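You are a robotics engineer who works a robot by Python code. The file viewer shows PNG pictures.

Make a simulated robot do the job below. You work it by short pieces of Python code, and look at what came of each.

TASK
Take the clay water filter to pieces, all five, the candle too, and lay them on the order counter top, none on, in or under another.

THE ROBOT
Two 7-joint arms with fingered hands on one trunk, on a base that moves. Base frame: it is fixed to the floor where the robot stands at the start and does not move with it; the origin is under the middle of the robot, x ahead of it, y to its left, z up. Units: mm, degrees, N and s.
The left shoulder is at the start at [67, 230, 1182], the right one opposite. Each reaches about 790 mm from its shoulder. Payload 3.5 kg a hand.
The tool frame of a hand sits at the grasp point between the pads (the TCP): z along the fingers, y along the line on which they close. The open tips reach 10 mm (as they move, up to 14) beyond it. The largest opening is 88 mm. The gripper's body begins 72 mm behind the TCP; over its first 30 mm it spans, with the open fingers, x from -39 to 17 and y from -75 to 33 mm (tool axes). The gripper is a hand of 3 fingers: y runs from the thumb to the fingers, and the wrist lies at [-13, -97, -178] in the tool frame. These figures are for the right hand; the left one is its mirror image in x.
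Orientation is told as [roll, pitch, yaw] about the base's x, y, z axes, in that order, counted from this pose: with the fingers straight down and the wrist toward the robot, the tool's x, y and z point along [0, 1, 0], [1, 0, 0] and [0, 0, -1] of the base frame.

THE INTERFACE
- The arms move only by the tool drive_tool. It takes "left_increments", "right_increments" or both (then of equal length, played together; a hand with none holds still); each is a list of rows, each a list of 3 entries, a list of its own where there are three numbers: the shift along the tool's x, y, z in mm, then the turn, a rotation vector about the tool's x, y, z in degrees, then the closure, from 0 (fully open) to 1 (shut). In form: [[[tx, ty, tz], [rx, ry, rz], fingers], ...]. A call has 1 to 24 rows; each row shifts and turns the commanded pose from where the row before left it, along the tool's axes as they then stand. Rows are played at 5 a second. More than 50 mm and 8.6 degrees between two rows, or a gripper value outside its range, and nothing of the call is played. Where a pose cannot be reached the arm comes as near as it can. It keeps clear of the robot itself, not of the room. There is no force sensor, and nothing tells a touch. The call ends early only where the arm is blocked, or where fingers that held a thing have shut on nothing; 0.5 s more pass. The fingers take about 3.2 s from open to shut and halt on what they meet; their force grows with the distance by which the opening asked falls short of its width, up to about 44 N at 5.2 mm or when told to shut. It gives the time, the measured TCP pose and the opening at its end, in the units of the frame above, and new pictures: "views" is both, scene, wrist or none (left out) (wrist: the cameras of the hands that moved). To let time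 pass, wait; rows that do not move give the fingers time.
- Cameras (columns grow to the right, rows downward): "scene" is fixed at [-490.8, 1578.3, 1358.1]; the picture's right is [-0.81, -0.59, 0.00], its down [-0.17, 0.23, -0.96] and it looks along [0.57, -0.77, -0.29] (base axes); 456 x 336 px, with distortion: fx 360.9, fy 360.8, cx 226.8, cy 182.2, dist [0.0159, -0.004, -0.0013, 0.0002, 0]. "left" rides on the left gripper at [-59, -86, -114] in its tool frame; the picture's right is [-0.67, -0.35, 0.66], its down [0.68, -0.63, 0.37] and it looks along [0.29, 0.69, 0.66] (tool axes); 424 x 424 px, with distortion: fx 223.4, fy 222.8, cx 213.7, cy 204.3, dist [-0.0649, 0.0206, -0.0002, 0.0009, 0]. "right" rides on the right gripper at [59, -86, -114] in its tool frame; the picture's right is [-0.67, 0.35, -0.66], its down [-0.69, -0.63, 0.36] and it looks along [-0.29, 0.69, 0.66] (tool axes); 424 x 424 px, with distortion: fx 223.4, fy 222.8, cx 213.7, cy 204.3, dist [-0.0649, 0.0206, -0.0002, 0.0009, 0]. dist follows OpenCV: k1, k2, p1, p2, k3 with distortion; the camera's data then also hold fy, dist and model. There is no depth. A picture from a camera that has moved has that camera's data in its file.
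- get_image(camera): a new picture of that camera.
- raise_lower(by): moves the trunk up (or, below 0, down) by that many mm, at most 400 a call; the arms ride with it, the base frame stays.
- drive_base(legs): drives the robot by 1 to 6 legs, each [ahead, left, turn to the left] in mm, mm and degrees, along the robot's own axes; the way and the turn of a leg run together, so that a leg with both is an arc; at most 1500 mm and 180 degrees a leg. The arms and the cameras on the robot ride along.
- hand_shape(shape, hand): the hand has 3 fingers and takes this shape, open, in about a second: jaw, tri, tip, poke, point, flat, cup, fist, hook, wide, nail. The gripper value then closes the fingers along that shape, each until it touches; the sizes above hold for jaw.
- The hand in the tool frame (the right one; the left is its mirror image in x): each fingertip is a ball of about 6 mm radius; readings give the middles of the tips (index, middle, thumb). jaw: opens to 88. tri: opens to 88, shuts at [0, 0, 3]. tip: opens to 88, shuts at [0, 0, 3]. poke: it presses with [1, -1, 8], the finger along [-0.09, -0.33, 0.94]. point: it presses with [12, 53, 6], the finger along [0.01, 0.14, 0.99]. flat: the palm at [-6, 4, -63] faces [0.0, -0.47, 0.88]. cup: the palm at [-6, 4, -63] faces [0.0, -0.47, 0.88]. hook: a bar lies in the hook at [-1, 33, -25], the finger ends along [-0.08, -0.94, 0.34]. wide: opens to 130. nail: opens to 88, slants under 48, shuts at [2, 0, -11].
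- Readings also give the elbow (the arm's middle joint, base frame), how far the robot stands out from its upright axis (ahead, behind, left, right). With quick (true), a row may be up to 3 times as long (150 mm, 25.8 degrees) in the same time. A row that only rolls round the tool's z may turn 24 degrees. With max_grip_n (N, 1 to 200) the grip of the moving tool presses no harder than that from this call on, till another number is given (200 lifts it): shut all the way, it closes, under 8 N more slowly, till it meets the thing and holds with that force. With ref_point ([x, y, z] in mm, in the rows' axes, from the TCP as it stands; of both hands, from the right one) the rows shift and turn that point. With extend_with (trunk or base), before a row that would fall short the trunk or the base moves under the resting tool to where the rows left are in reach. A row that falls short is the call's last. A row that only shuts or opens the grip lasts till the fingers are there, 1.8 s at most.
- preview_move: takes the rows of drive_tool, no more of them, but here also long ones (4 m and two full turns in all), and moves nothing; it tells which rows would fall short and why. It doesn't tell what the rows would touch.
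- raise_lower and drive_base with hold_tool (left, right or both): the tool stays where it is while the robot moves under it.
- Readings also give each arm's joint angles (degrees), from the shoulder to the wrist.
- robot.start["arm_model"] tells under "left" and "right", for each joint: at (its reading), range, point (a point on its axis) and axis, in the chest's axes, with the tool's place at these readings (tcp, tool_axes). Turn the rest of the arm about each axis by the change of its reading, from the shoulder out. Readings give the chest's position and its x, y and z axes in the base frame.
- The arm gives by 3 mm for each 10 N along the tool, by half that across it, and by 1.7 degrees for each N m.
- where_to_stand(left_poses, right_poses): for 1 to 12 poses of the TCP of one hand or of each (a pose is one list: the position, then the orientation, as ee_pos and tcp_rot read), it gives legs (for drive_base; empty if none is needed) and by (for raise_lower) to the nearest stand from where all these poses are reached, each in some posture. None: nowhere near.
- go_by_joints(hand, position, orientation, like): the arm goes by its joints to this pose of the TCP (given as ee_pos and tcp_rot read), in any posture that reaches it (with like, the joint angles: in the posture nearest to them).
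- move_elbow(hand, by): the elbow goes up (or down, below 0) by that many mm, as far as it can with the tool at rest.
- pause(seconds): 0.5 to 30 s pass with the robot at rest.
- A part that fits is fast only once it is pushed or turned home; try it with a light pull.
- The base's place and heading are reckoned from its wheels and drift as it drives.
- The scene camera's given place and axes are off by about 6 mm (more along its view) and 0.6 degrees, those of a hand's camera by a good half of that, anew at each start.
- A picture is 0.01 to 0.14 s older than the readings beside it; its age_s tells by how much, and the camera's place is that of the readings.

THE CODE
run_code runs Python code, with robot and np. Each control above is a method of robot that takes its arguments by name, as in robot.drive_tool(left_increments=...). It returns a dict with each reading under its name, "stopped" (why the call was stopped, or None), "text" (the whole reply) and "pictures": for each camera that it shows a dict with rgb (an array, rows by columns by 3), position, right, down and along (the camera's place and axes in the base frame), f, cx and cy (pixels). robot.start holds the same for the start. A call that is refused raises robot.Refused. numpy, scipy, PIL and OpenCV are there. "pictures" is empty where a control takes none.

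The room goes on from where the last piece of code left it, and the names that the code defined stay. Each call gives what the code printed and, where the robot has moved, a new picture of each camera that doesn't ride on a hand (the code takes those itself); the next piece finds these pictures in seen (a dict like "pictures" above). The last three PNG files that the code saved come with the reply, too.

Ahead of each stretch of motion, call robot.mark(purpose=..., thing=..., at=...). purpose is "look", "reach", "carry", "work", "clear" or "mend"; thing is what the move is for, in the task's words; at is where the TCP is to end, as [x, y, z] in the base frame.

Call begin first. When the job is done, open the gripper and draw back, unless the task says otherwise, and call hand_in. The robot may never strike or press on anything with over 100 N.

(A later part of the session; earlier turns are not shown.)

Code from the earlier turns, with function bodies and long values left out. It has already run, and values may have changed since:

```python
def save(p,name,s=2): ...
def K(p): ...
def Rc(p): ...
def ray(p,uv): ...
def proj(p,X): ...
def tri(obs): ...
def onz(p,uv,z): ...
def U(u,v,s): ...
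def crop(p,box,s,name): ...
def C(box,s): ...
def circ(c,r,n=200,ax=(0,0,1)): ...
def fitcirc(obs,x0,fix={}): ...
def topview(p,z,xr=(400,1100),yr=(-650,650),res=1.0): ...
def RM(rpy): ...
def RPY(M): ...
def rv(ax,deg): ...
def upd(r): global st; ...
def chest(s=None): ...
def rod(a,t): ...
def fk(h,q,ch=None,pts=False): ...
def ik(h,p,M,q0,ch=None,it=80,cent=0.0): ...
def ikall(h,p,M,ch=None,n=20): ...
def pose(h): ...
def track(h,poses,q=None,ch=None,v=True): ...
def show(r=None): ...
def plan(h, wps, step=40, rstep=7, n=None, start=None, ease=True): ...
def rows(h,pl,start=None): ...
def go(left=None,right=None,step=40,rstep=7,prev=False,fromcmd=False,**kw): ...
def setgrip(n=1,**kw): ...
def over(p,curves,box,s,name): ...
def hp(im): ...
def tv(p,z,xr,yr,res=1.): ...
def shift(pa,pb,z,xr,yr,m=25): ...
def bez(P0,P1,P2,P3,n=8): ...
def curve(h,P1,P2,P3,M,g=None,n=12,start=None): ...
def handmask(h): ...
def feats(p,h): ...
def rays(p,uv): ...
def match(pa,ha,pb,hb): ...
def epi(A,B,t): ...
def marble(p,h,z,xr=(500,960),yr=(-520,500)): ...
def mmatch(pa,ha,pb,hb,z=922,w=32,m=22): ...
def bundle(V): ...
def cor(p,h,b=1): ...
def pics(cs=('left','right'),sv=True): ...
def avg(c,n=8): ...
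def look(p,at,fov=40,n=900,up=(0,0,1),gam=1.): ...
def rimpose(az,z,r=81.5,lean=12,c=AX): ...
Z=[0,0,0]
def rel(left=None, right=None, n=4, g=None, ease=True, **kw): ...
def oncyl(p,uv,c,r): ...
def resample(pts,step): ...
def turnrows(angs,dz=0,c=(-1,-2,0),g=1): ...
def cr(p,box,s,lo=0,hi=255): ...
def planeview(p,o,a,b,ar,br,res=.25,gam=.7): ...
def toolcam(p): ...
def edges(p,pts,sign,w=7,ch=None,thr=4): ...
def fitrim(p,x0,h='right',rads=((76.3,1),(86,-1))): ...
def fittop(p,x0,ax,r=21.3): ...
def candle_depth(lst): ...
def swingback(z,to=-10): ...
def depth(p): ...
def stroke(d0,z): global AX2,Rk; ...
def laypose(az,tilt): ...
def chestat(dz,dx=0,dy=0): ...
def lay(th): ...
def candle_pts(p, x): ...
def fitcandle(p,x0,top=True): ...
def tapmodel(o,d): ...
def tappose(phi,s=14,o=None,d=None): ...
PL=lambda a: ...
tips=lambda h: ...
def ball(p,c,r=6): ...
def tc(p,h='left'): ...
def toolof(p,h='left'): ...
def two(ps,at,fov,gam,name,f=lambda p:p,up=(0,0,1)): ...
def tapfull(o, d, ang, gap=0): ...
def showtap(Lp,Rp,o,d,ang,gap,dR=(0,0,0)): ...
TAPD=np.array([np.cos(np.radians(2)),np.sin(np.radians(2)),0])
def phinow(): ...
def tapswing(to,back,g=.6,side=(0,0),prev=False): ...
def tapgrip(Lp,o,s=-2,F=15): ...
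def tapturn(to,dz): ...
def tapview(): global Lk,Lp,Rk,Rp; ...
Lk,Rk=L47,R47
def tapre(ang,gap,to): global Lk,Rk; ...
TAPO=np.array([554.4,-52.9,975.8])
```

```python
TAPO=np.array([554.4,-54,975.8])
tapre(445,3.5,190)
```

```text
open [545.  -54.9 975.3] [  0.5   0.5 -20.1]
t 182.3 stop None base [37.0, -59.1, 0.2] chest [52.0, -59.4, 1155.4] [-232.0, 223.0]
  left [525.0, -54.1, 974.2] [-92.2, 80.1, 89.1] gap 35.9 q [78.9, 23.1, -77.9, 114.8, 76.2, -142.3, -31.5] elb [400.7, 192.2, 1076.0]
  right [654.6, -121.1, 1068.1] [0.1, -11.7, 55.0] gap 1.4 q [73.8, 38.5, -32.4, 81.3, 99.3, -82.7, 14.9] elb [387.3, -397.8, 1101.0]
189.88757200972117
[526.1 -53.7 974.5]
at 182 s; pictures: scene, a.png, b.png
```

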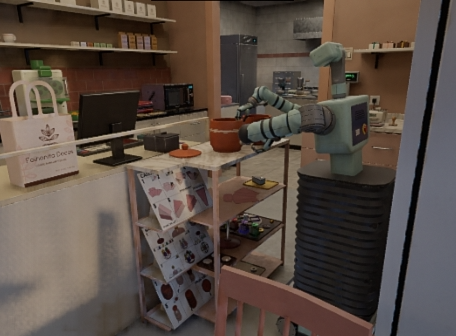

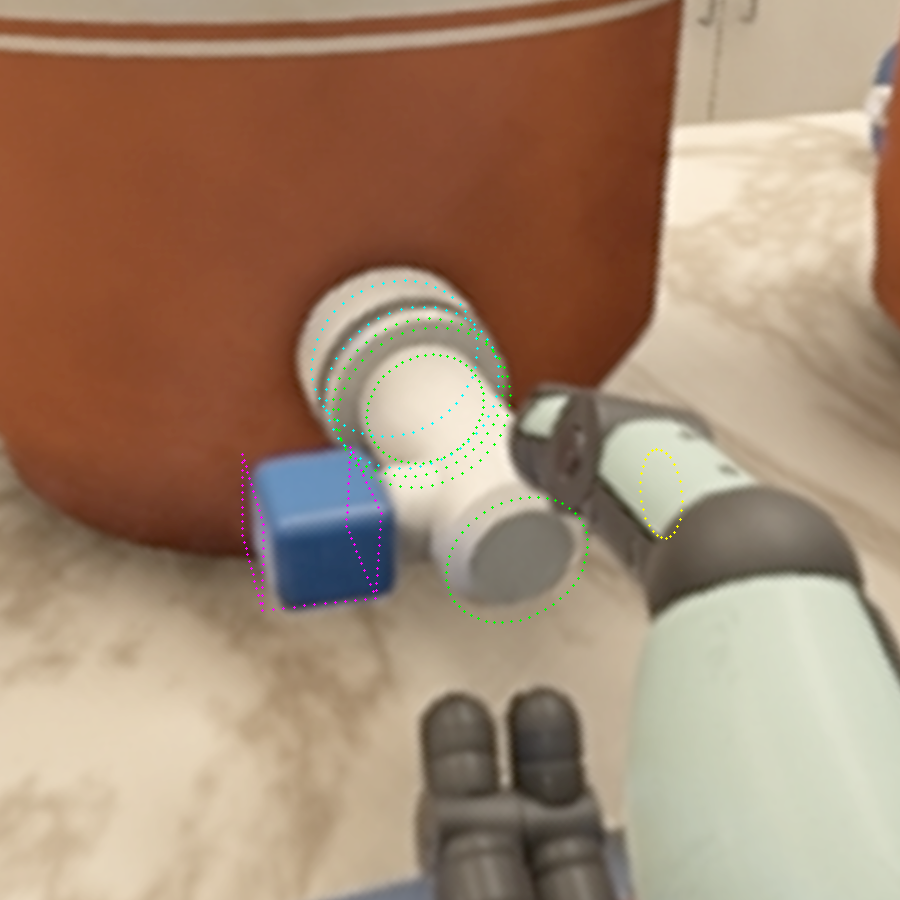

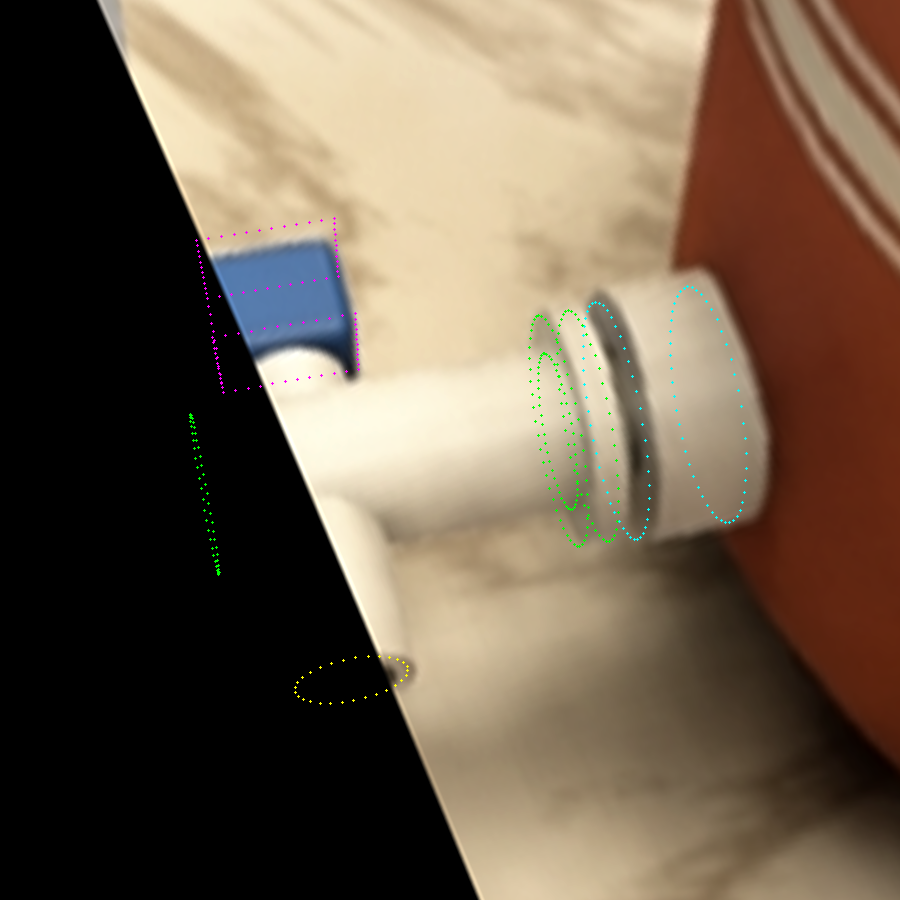

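```python
def prevstroke(tot=183,pre=23):
    t=robot.preview_move(left_increments=[[[0,0,pre],Z,1]]+[[Z,[0,0,-tot/22],1]]*22)['text'];print(t);return t.startswith('every')
if prevstroke():
    r=tapgrip(Lk,TAPO+[1.5,.7,.3]-TAPD*3.5)
    r=tapturn(72,-4);tapview()
```

```text
every row is in reach
left fingertips at the last pose, as now bent (base frame): [[551.0, -61.0, 997.0], [552.0, -47.0, 1000.0], [550.0, -50.0, 950.0]]
shift [-1.2  0.  24.3]
[549.9, -51.8, 973.7] 13.9 [[-5.7, 9.7, 3.0], [9.0, 11.1, 3.1], [-0.3, -16.6, 2.3]] None
t 188.4 stop None base [37.0, -59.1, 0.2] chest [53.0, -58.5, 1155.9] [-232.0, 223.0]
  left [547.8, -55.6, 974.2] [90.1, -18.0, -88.8] gap 12.1 q [31.2, 28.4, -50.1, 116.3, -40.0, -37.1, 13.2] elb [238.3, 289.9, 908.9]
  right [654.6, -121.3, 1068.1] [0.2, -11.7, 55.0] gap 1.4 q [73.9, 38.6, -32.4, 81.4, 99.3, -82.7, 15.1] elb [387.3, -397.8, 1101.0]
[[-7.0, 11.5, 4.2], [9.1, 12.7, 2.9], [-0.6, -14.8, 1.9]] 71.99835847586579
[547.5 -55.6 975.2]
at 188 s; pictures: scene, a.png, b.png
```

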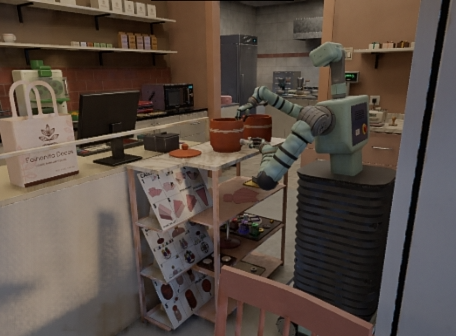

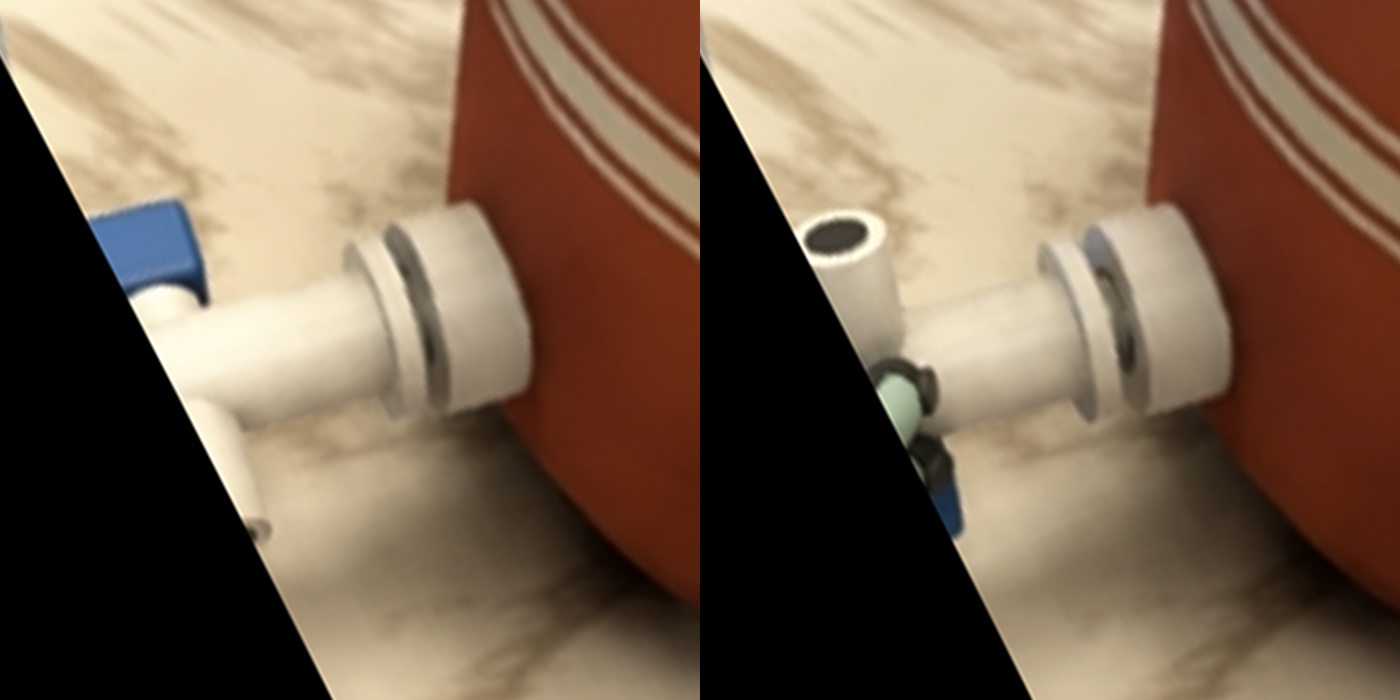

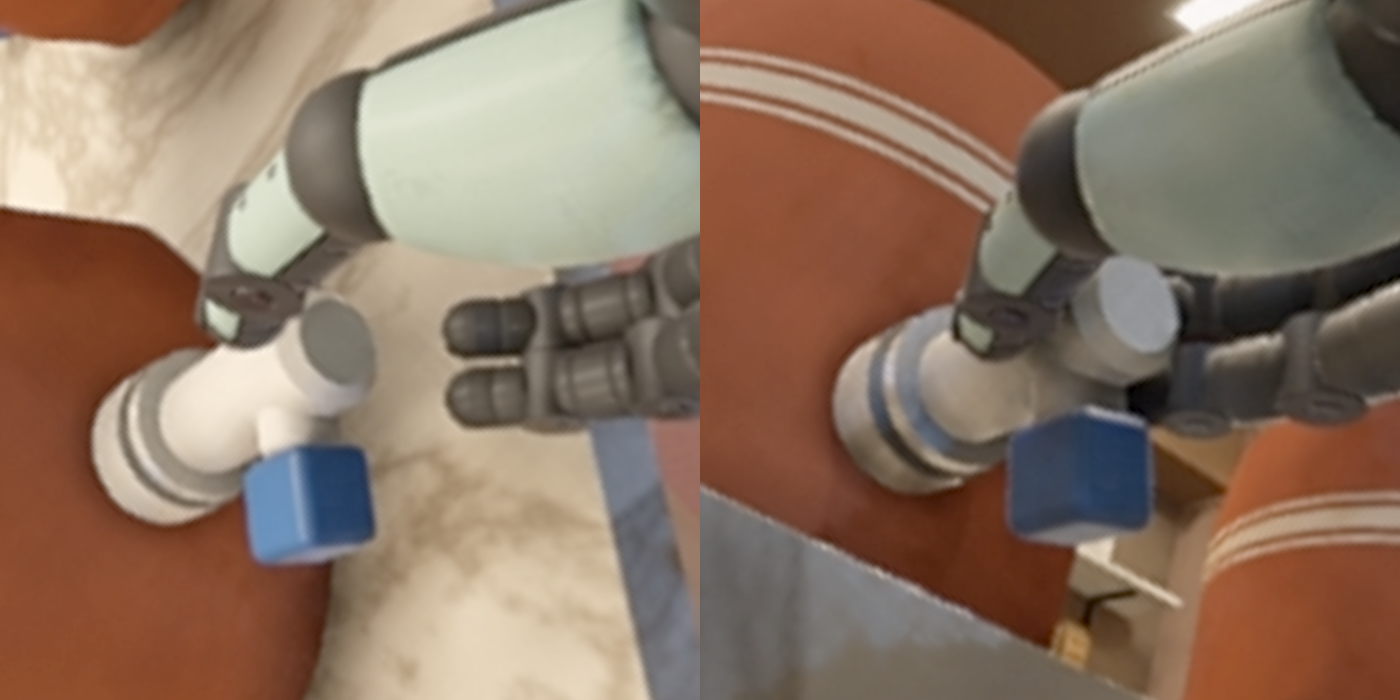

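```python
r=tapturn(8,-1.2);tapview()
```

```text
t 190.6 stop None base [37.0, -59.1, 0.2] chest [52.2, -59.6, 1155.6] [-232.0, 223.0]
  left [546.4, -56.2, 977.0] [92.1, -82.0, -90.7] gap 13.2 q [20.4, 5.4, -43.4, 95.6, -103.0, -57.3, 116.2] elb [178.2, 182.8, 858.8]
  right [654.5, -121.4, 1068.0] [0.2, -11.7, 55.0] gap 1.4 q [73.9, 38.5, -32.5, 81.4, 99.3, -82.7, 15.1] elb [385.7, -403.6, 1098.8]
[[-5.8, 10.7, 2.3], [8.6, 11.1, 3.3], [-0.9, -15.1, 2.5]] 7.991233788495595
[546.7 -56.3 977.7]
at 191 s; pictures: scene, a.png, b.png
```

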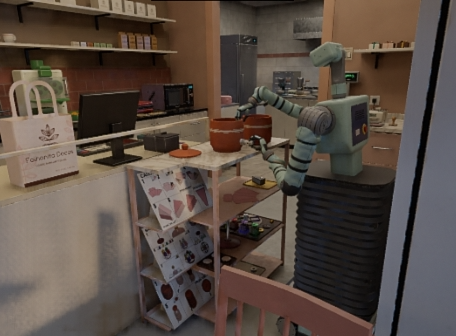

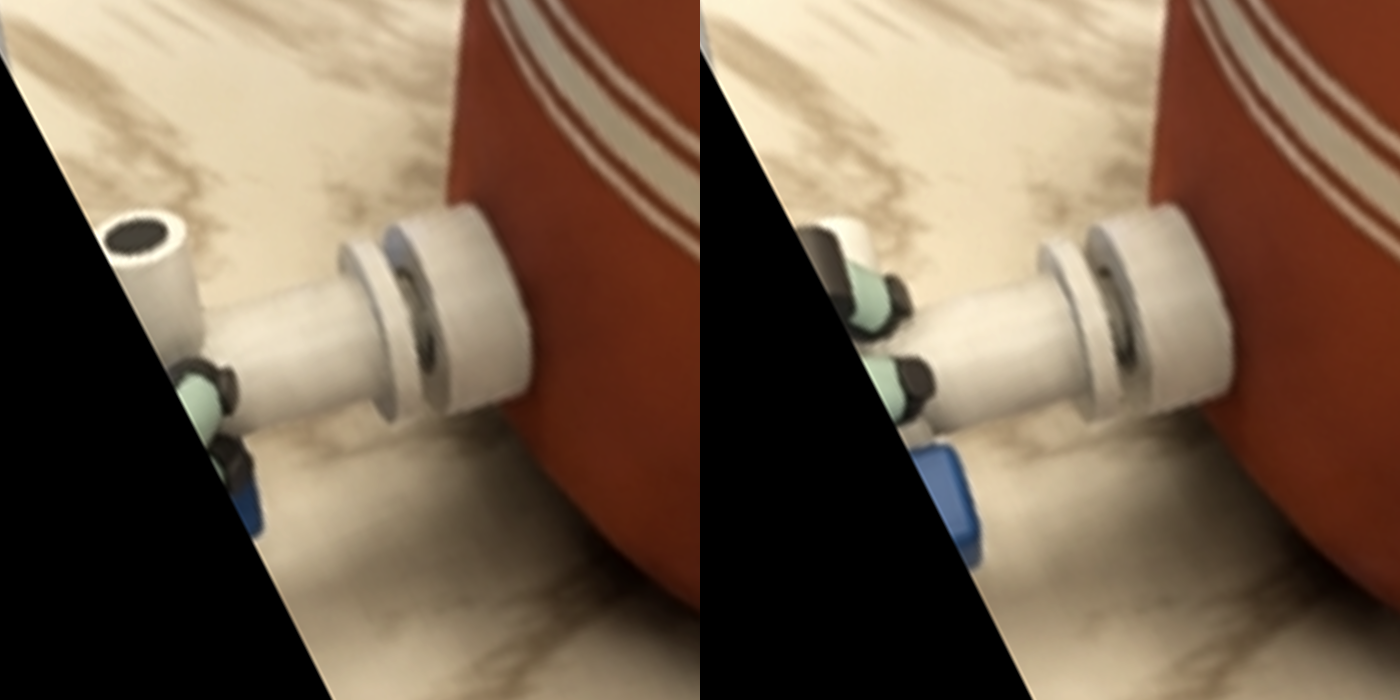

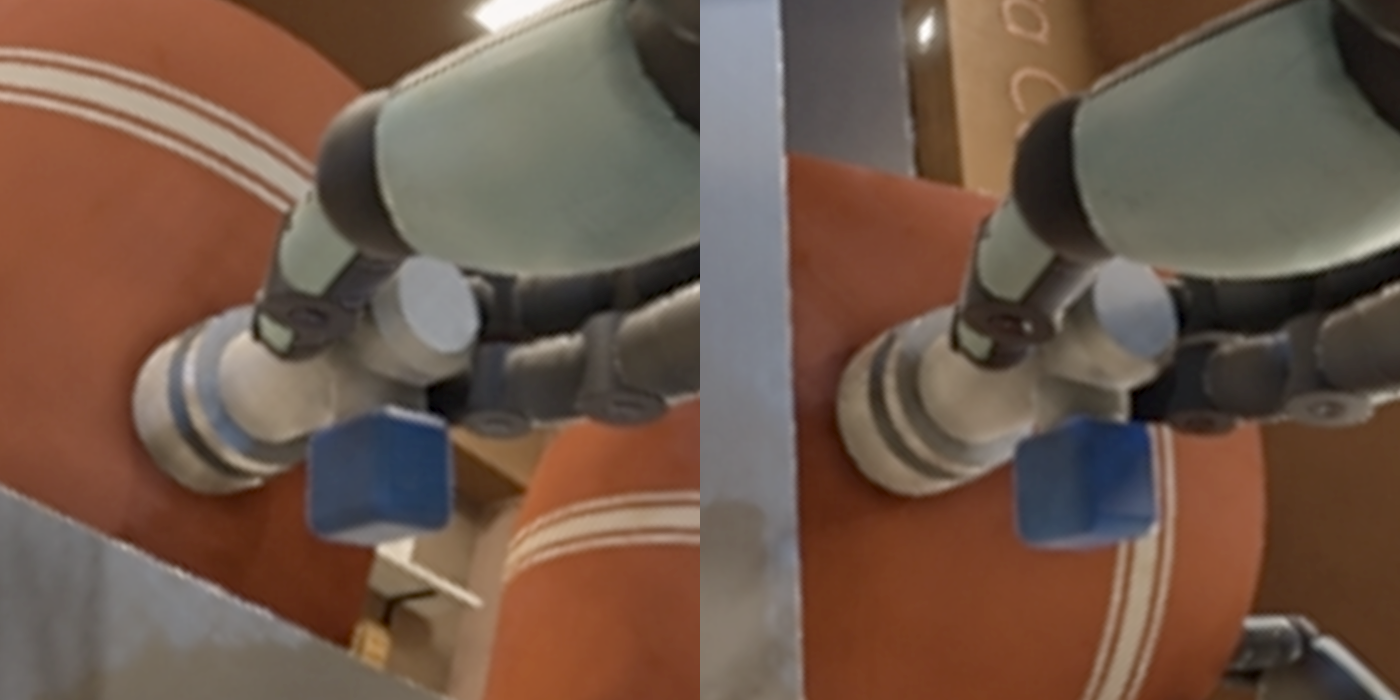

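```python
TAPO=np.array([555.6,-54.2,976])
tapre(623,5,189)
r=upd(robot.move_elbow(hand='left',by=130));show()
Lk=avg('left',4);Rk=avg('right',4);print(toolof(Lk)[0].round(1));showtap(Lk,Rk,TAPO,TAPD,623,5)
```

```text
open [546.3 -54.5 977.3] [ -0.3  -1.2 -21.7]
t 195.8 stop None base [37.0, -59.1, 0.2] chest [52.2, -59.7, 1154.5] [-232.0, 223.0]
  left [523.8, -53.8, 975.0] [-89.4, 81.1, 92.1] gap 34.0 q [66.4, 18.6, -66.4, 114.7, 69.9, -150.6, -39.6] elb [372.0, 192.4, 1012.0]
  right [654.6, -121.5, 1068.1] [0.1, -11.7, 55.0] gap 1.4 q [73.9, 38.6, -32.4, 81.3, 99.3, -82.7, 15.0] elb [385.7, -403.6, 1098.8]
188.89998666152897
[522.5 -55.5 975.5]
t 196.8 stop None base [37.0, -59.1, 0.2] chest [52.2, -59.9, 1154.6] [-232.0, 223.0]
  left [523.3, -53.8, 975.5] [-91.8, 81.1, 90.1] gap 34.0 q [94.3, 24.6, -90.7, 115.2, 80.3, -128.3, -24.7] elb [412.9, 176.6, 1152.6]
  right [654.6, -121.5, 1068.0] [0.2, -11.7, 55.0] gap 1.4 q [73.9, 38.6, -32.4, 81.3, 99.3, -82.7, 15.0] elb [385.7, -403.6, 1098.8]
[522.9 -55.5 976.5]
at 197 s; pictures: scene, a.png, b.png
```

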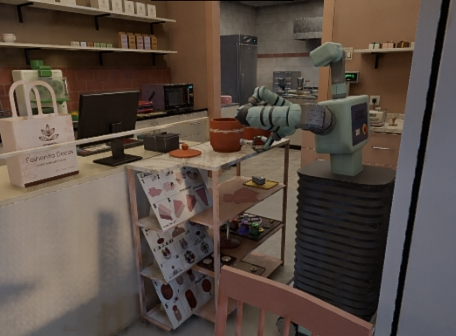

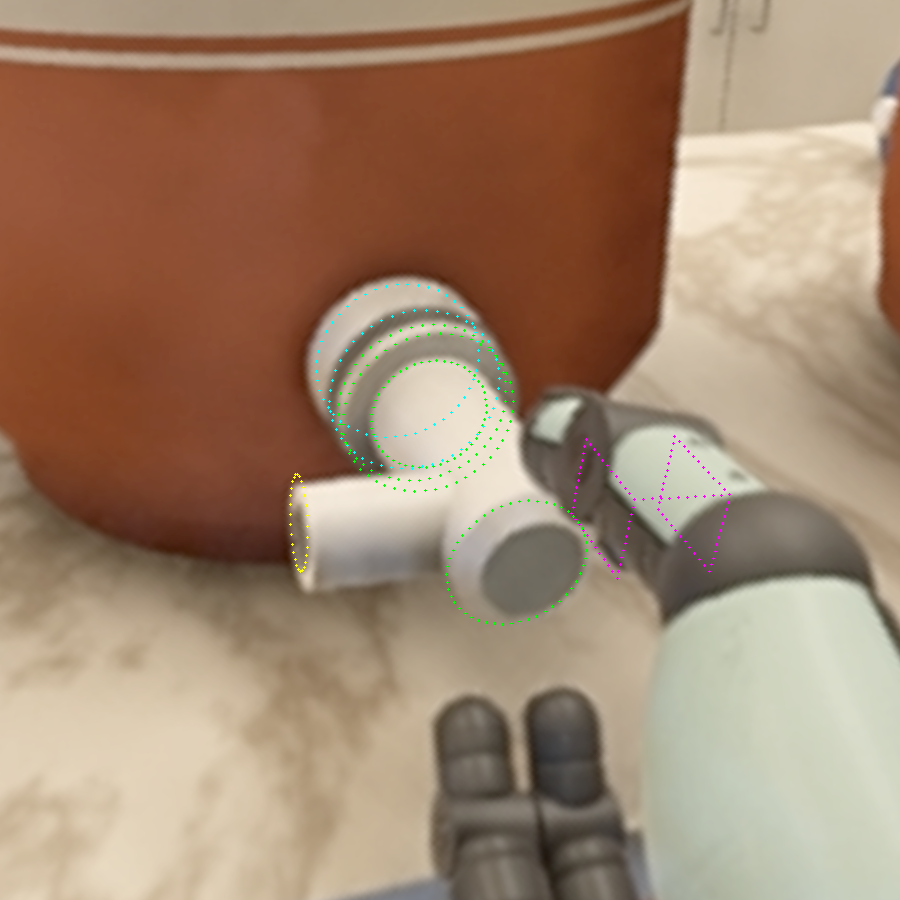

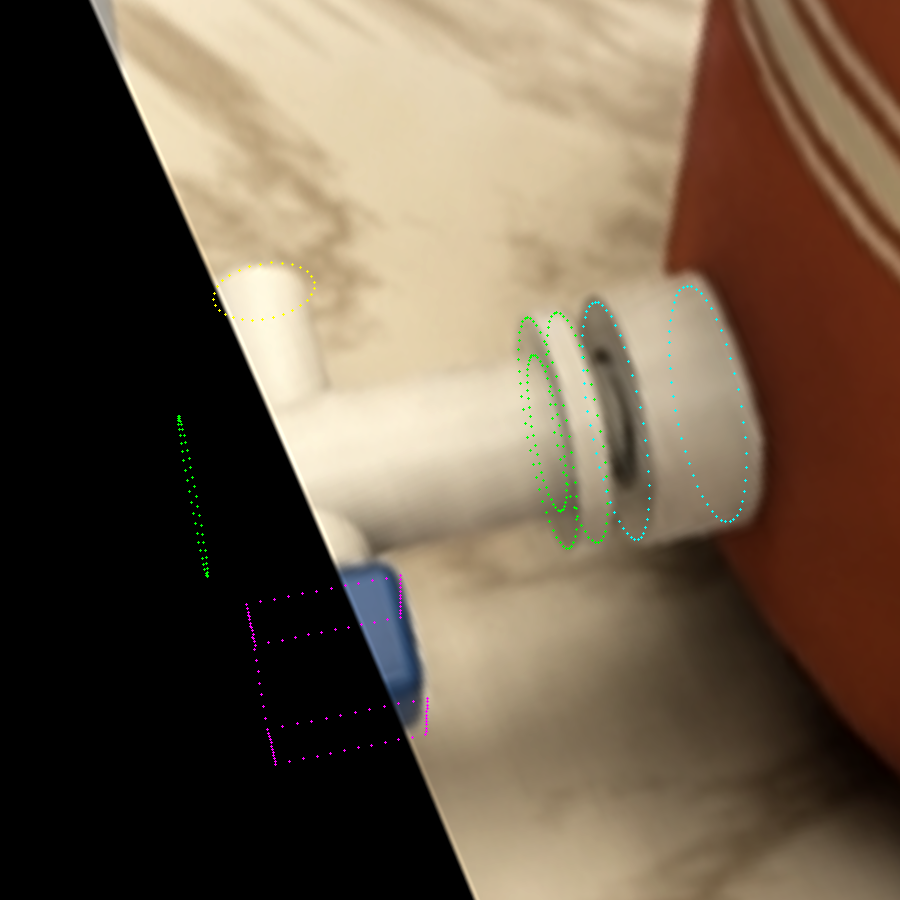

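```python
if prevstroke():
    r=tapgrip(Lk,TAPO-TAPD*5)
    r=tapturn(72,-4);tapview()
```

```text
every row is in reach
left fingertips at the last pose, as now bent (base frame): [[549.0, -61.0, 997.0], [549.0, -47.0, 999.0], [549.0, -52.0, 951.0]]
shift [-1.5  2.2 25.7]
[549.5, -51.6, 972.7] 12.3 [[-5.8, 7.8, 4.2], [9.3, 9.9, 4.0], [-1.4, -17.8, 1.9]] None
t 202.7 stop None base [37.0, -59.1, 0.2] chest [53.8, -60.9, 1154.6] [-232.0, 223.0]
  left [547.0, -57.7, 972.9] [90.0, -17.5, -88.6] gap 10.8 q [43.0, 36.1, -63.3, 116.7, -39.5, -51.4, 31.4] elb [286.6, 309.9, 954.9]
  right [654.4, -121.2, 1067.1] [0.2, -11.6, 55.1] gap 1.1 q [73.9, 38.6, -32.5, 81.6, 99.3, -82.7, 15.2] elb [387.1, -399.4, 1101.1]
[[-3.7, 10.6, 4.3], [8.4, 11.3, 3.7], [0.5, -15.4, 2.4]] 72.49909899153857
[546.9 -57.1 974.8]
at 203 s; pictures: scene, a.png, b.png
```

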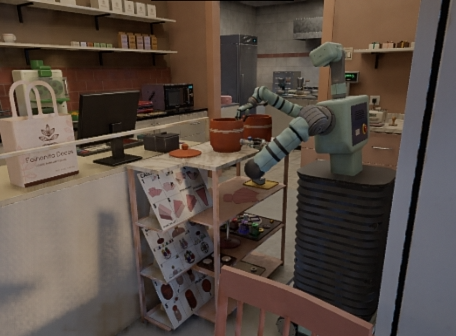

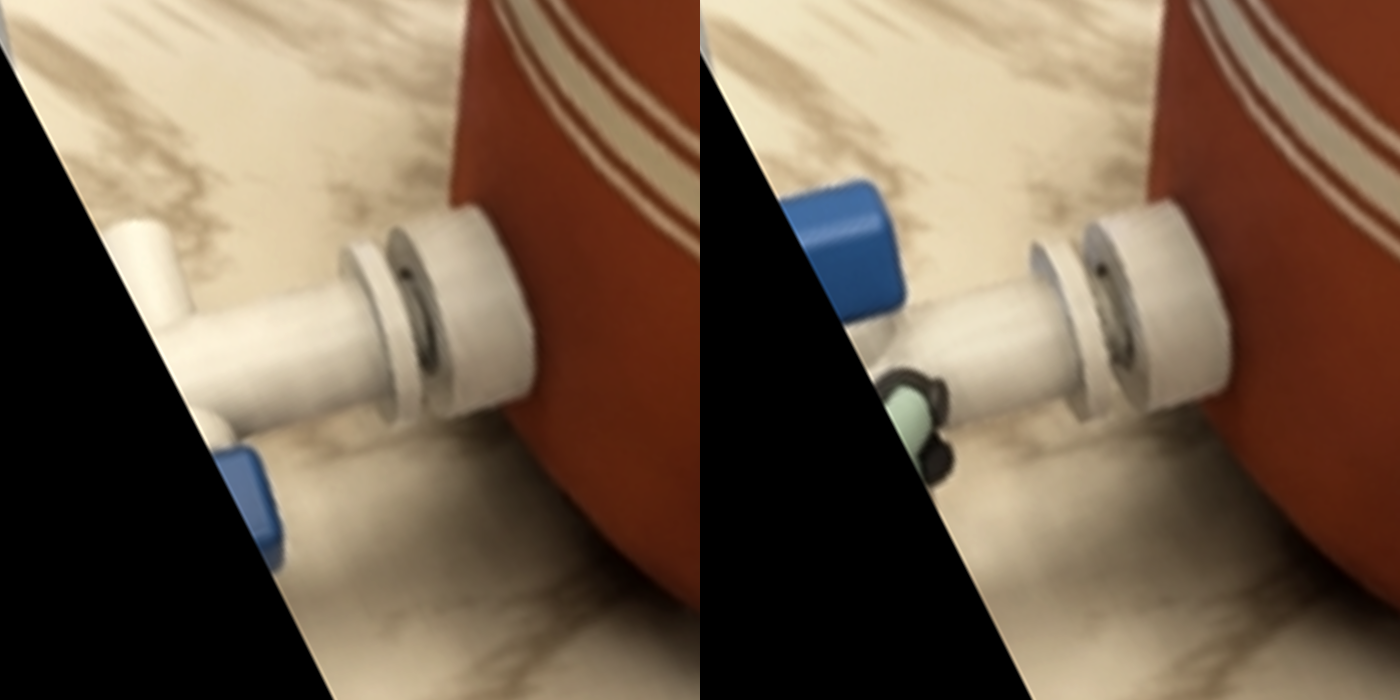

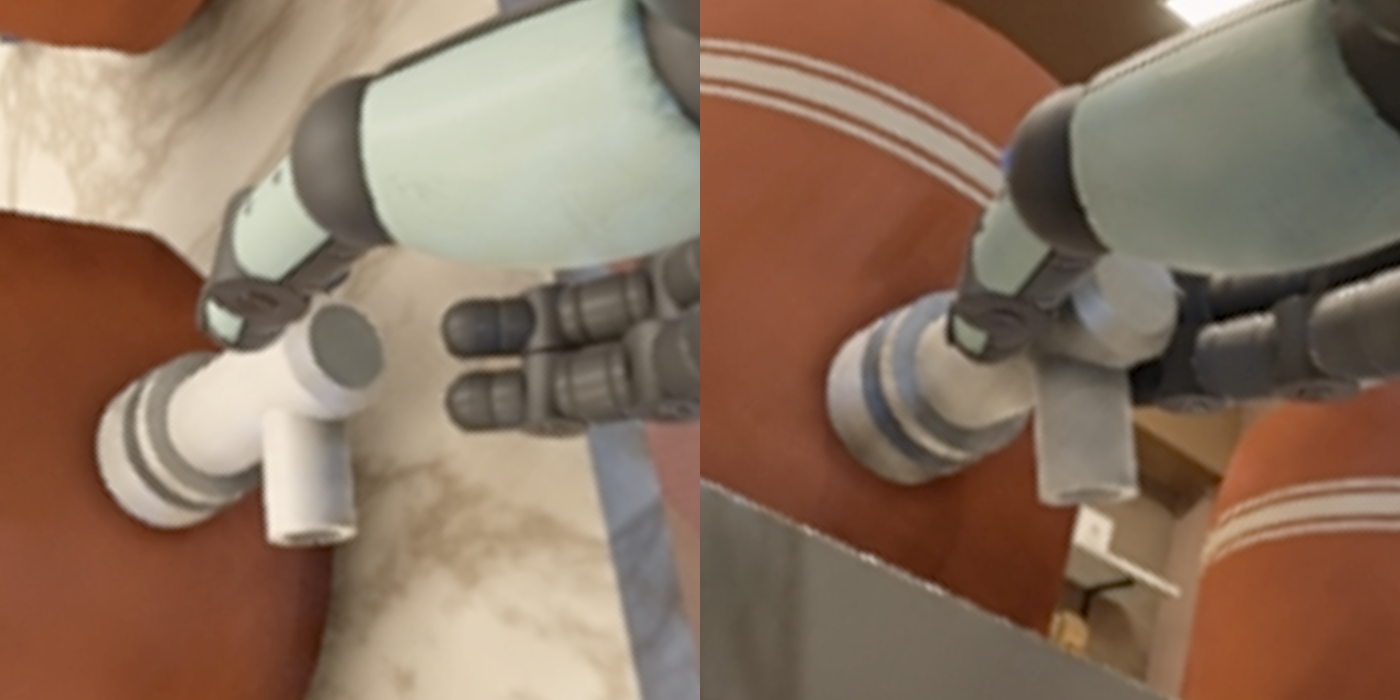

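```python
r=tapturn(7,-1.2);tapview()
```

```text
t 205.1 stop None base [37.0, -59.1, 0.2] chest [53.4, -60.2, 1154.1] [-232.0, 223.0]
  left [546.3, -56.9, 976.8] [91.9, -83.1, -90.6] gap 11.2 q [27.8, 12.2, -52.4, 95.7, -86.9, -70.0, 116.1] elb [218.2, 211.0, 876.7]
  right [654.3, -121.1, 1067.1] [0.2, -11.7, 54.9] gap 1.1 q [74.0, 38.5, -32.5, 81.3, 99.3, -82.7, 15.1] elb [388.3, -401.4, 1098.3]
[[-6.3, 10.1, 3.5], [10.2, 11.6, 3.8], [0.5, -15.4, 2.4]] 6.892965304568239
[546.2 -57.6 977.6]
at 205 s; pictures: scene, a.png, b.png
```

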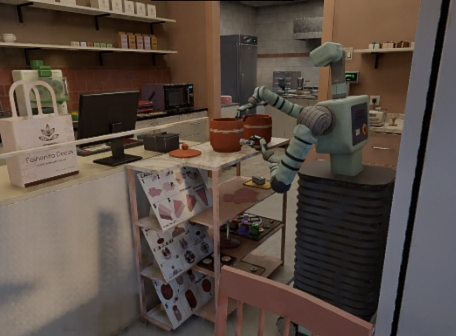

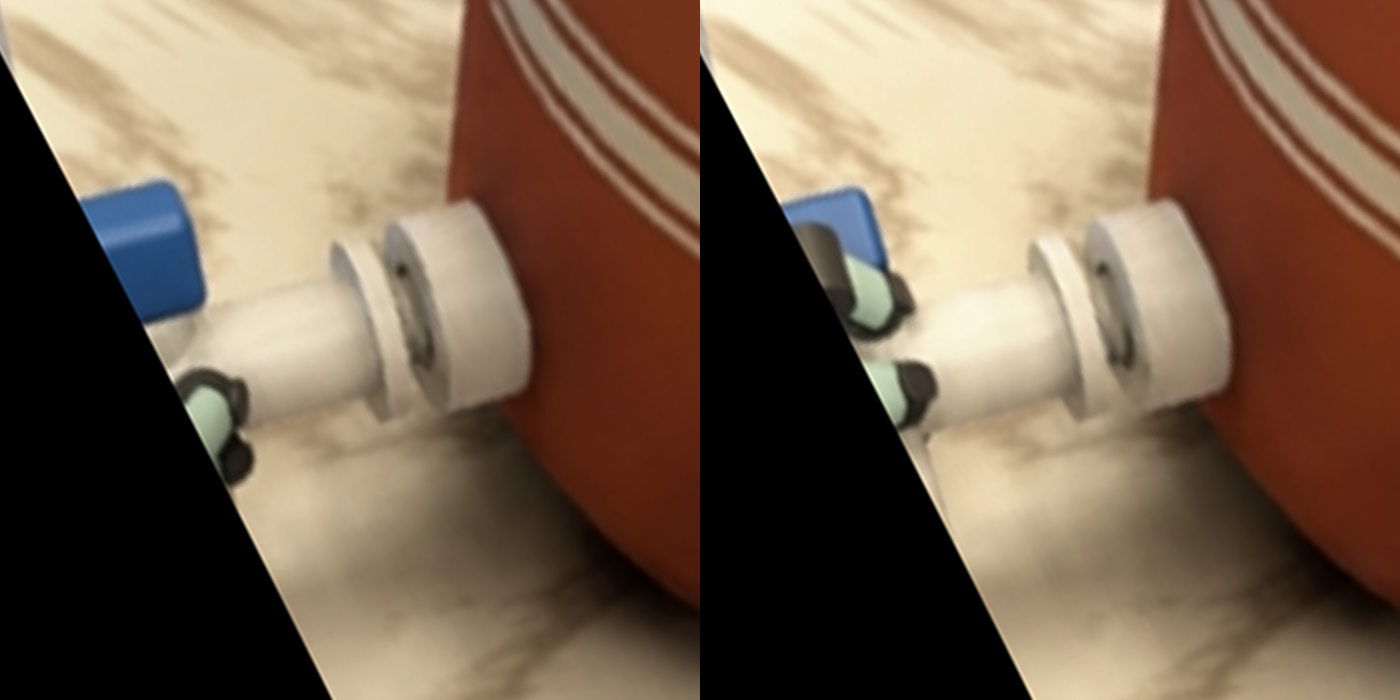

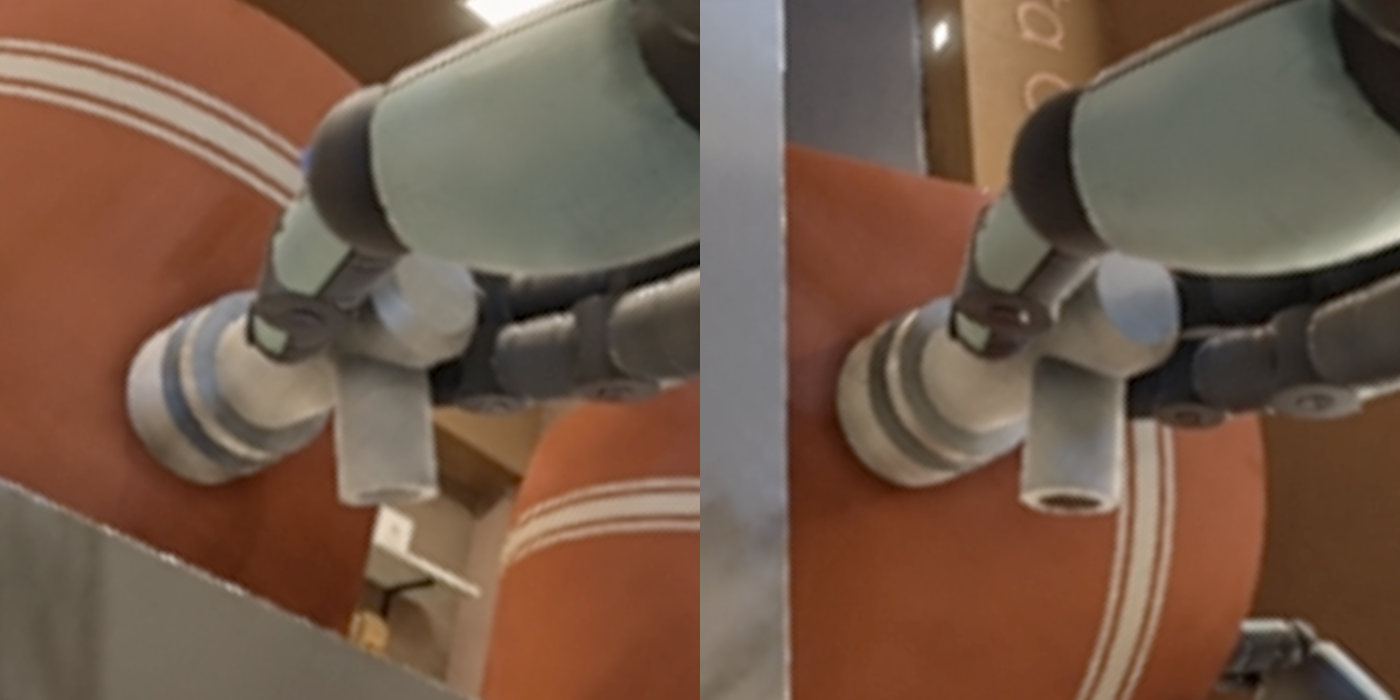

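```python
TAPO=np.array([555.2,-54.2,976])
tapre(801,6.4,190)
```

```text
open [544.6 -54.  975.6] [ -0.7   0.5 -21.8]
t 210.1 stop None base [37.0, -59.1, 0.2] chest [52.4, -58.3, 1155.4] [-232.0, 223.0]
  left [522.0, -55.8, 973.0] [-90.5, 80.2, 91.1] gap 35.1 q [83.0, 23.1, -81.4, 114.6, 79.0, -140.1, -28.1] elb [406.1, 187.1, 1097.1]
  right [654.3, -121.1, 1067.2] [0.1, -11.7, 54.9] gap 1.1 q [73.8, 38.5, -32.5, 81.3, 99.2, -82.6, 15.0] elb [384.1, -401.3, 1100.2]
189.79881443642967
[522.  -55.  973.2]
at 210 s; pictures: scene, a.png, b.png
```

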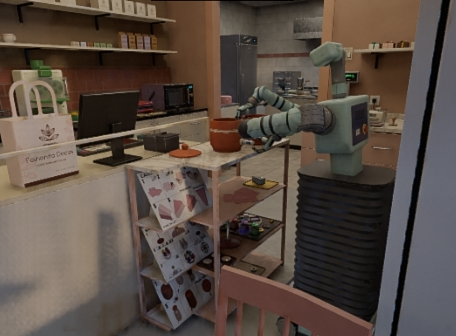

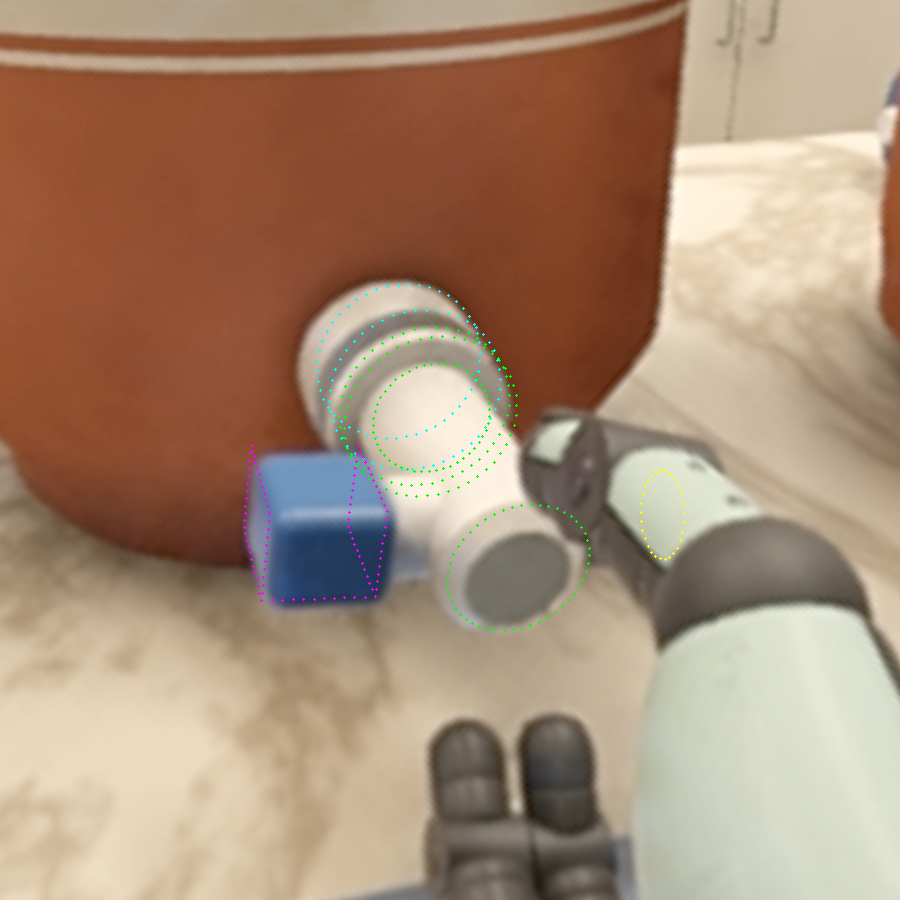

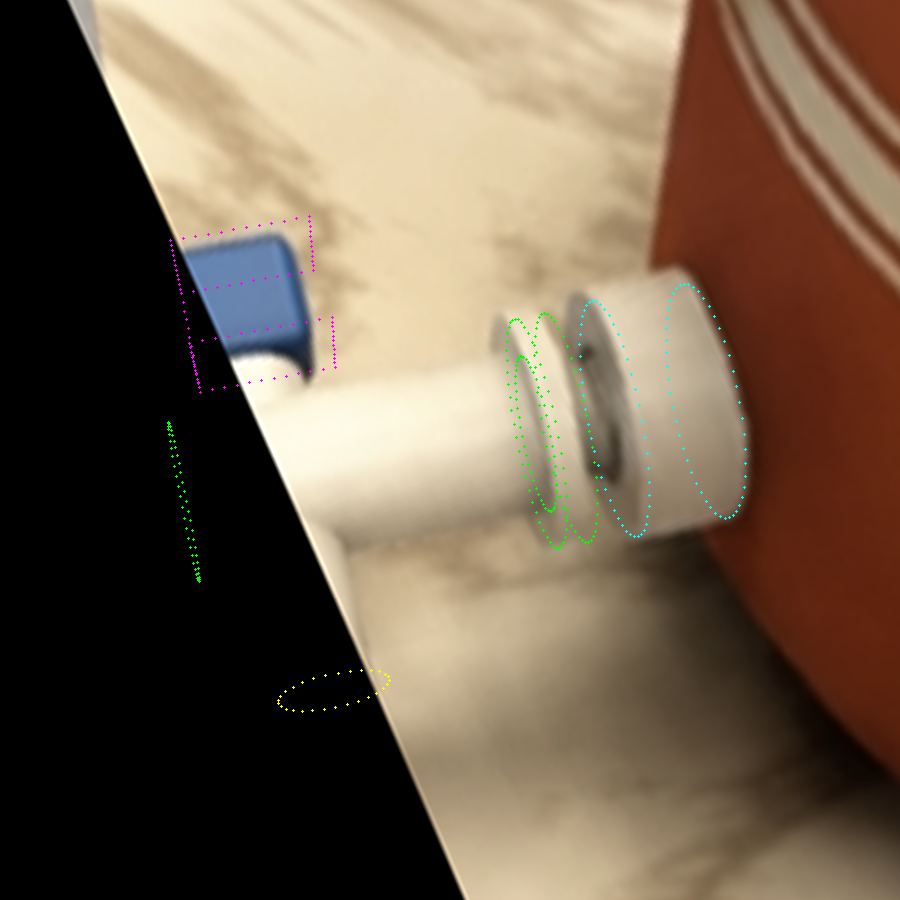

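```python
if prevstroke():
    r=tapgrip(Lk,TAPO+[0,1.7,-.7]-TAPD*6.4)
    r=tapturn(72,-4.5);tapview()
```

```text
every row is in reach
left fingertips at the last pose, as now bent (base frame): [[549.0, -63.0, 997.0], [548.0, -49.0, 998.0], [548.0, -52.0, 950.0]]
shift [-3.1 -0.4 24.9]
[546.0, -51.1, 974.8] 14.5 [[-5.0, 9.5, 3.5], [9.6, 12.2, 3.0], [0.7, -17.7, 3.8]] None
t 216.3 stop None base [37.0, -59.1, 0.2] chest [55.8, -59.6, 1153.8] [-232.0, 223.0]
  left [544.8, -56.9, 973.9] [90.0, -17.9, -88.5] gap 12.3 q [34.2, 31.1, -54.1, 117.0, -40.6, -41.9, 19.1] elb [252.9, 299.5, 916.7]
  right [654.3, -121.0, 1067.1] [0.2, -11.8, 55.1] gap 1.1 q [73.9, 38.6, -32.5, 81.6, 99.3, -82.8, 15.2] elb [384.1, -401.3, 1100.2]
[[-3.5, 11.1, 4.8], [10.1, 10.1, 4.0], [-0.8, -15.3, 2.1]] 72.09936189220925
[545.1 -56.7 975.6]
at 216 s; pictures: scene, a.png, b.png
```

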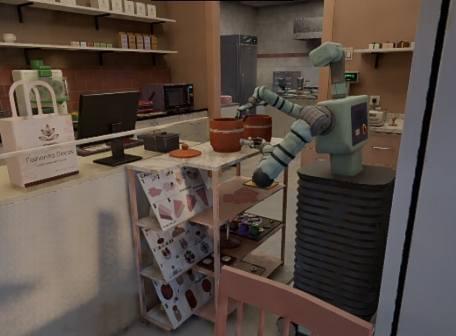

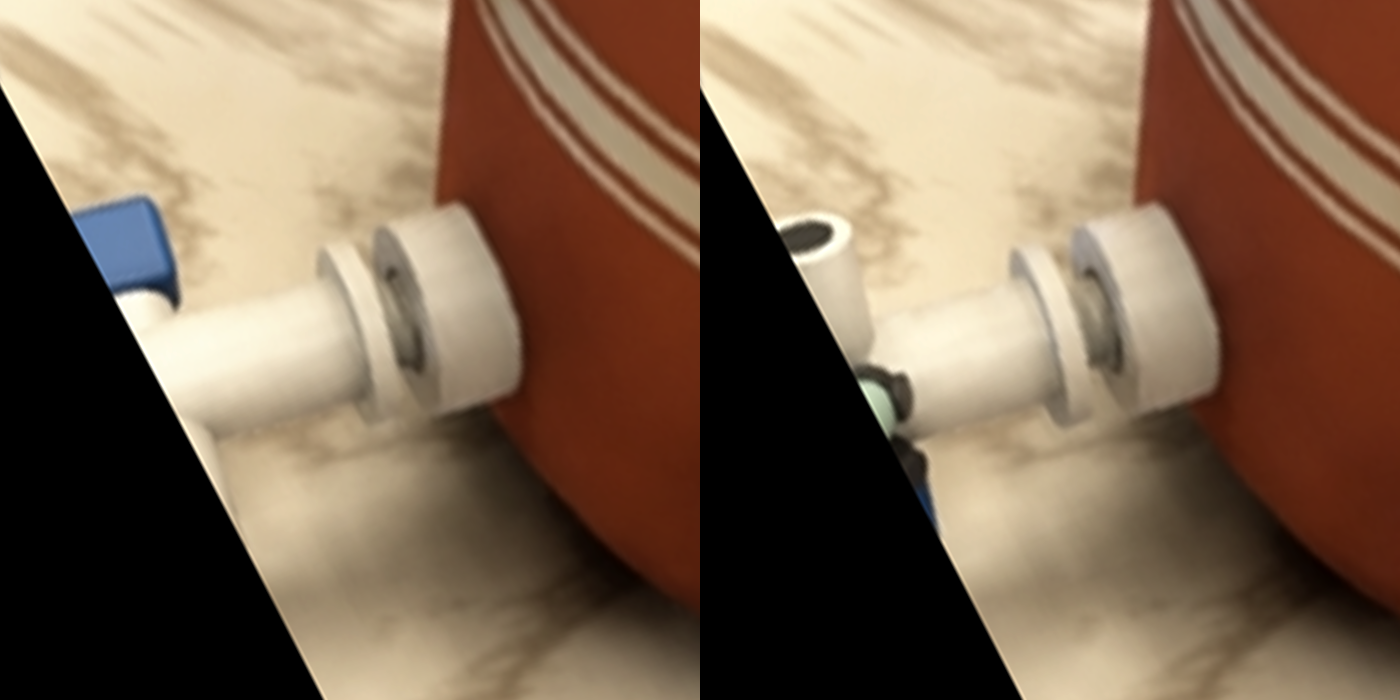

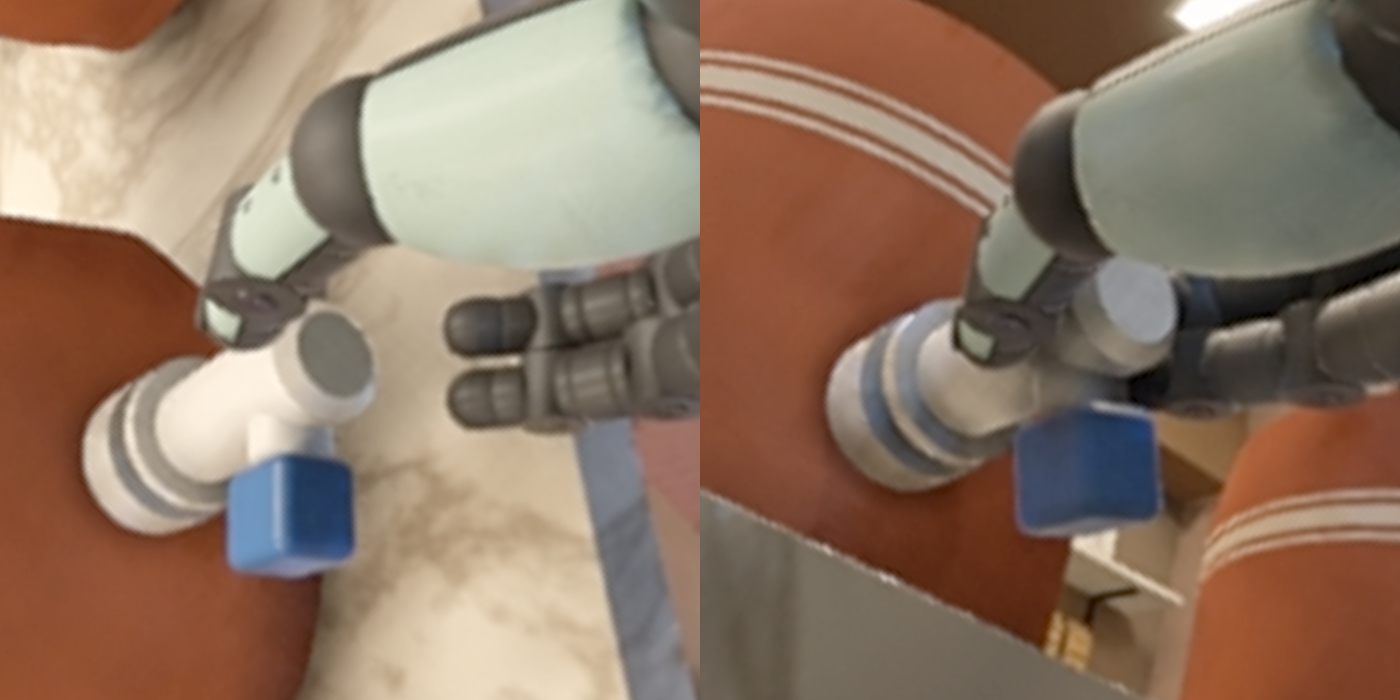

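```python
r=tapturn(12,-1.2);tapview()
```

```text
t 218.4 stop None base [37.0, -59.1, 0.2] chest [52.5, -59.9, 1155.5] [-232.0, 223.0]
  left [544.4, -57.2, 976.9] [91.2, -77.7, -89.7] gap 11.4 q [22.5, 9.3, -46.8, 97.3, -97.5, -58.4, 110.7] elb [190.9, 201.0, 864.0]
  right [654.2, -121.0, 1067.1] [0.2, -11.8, 55.1] gap 1.1 q [73.8, 38.4, -32.5, 81.4, 99.2, -82.6, 15.0] elb [384.1, -401.3, 1100.2]
[[-3.5, 11.1, 4.8], [9.9, 12.2, 3.5], [-0.1, -14.8, 2.8]] 12.29475097786548
[544.5 -57.5 975.9]
at 218 s; pictures: scene, a.png, b.png
```

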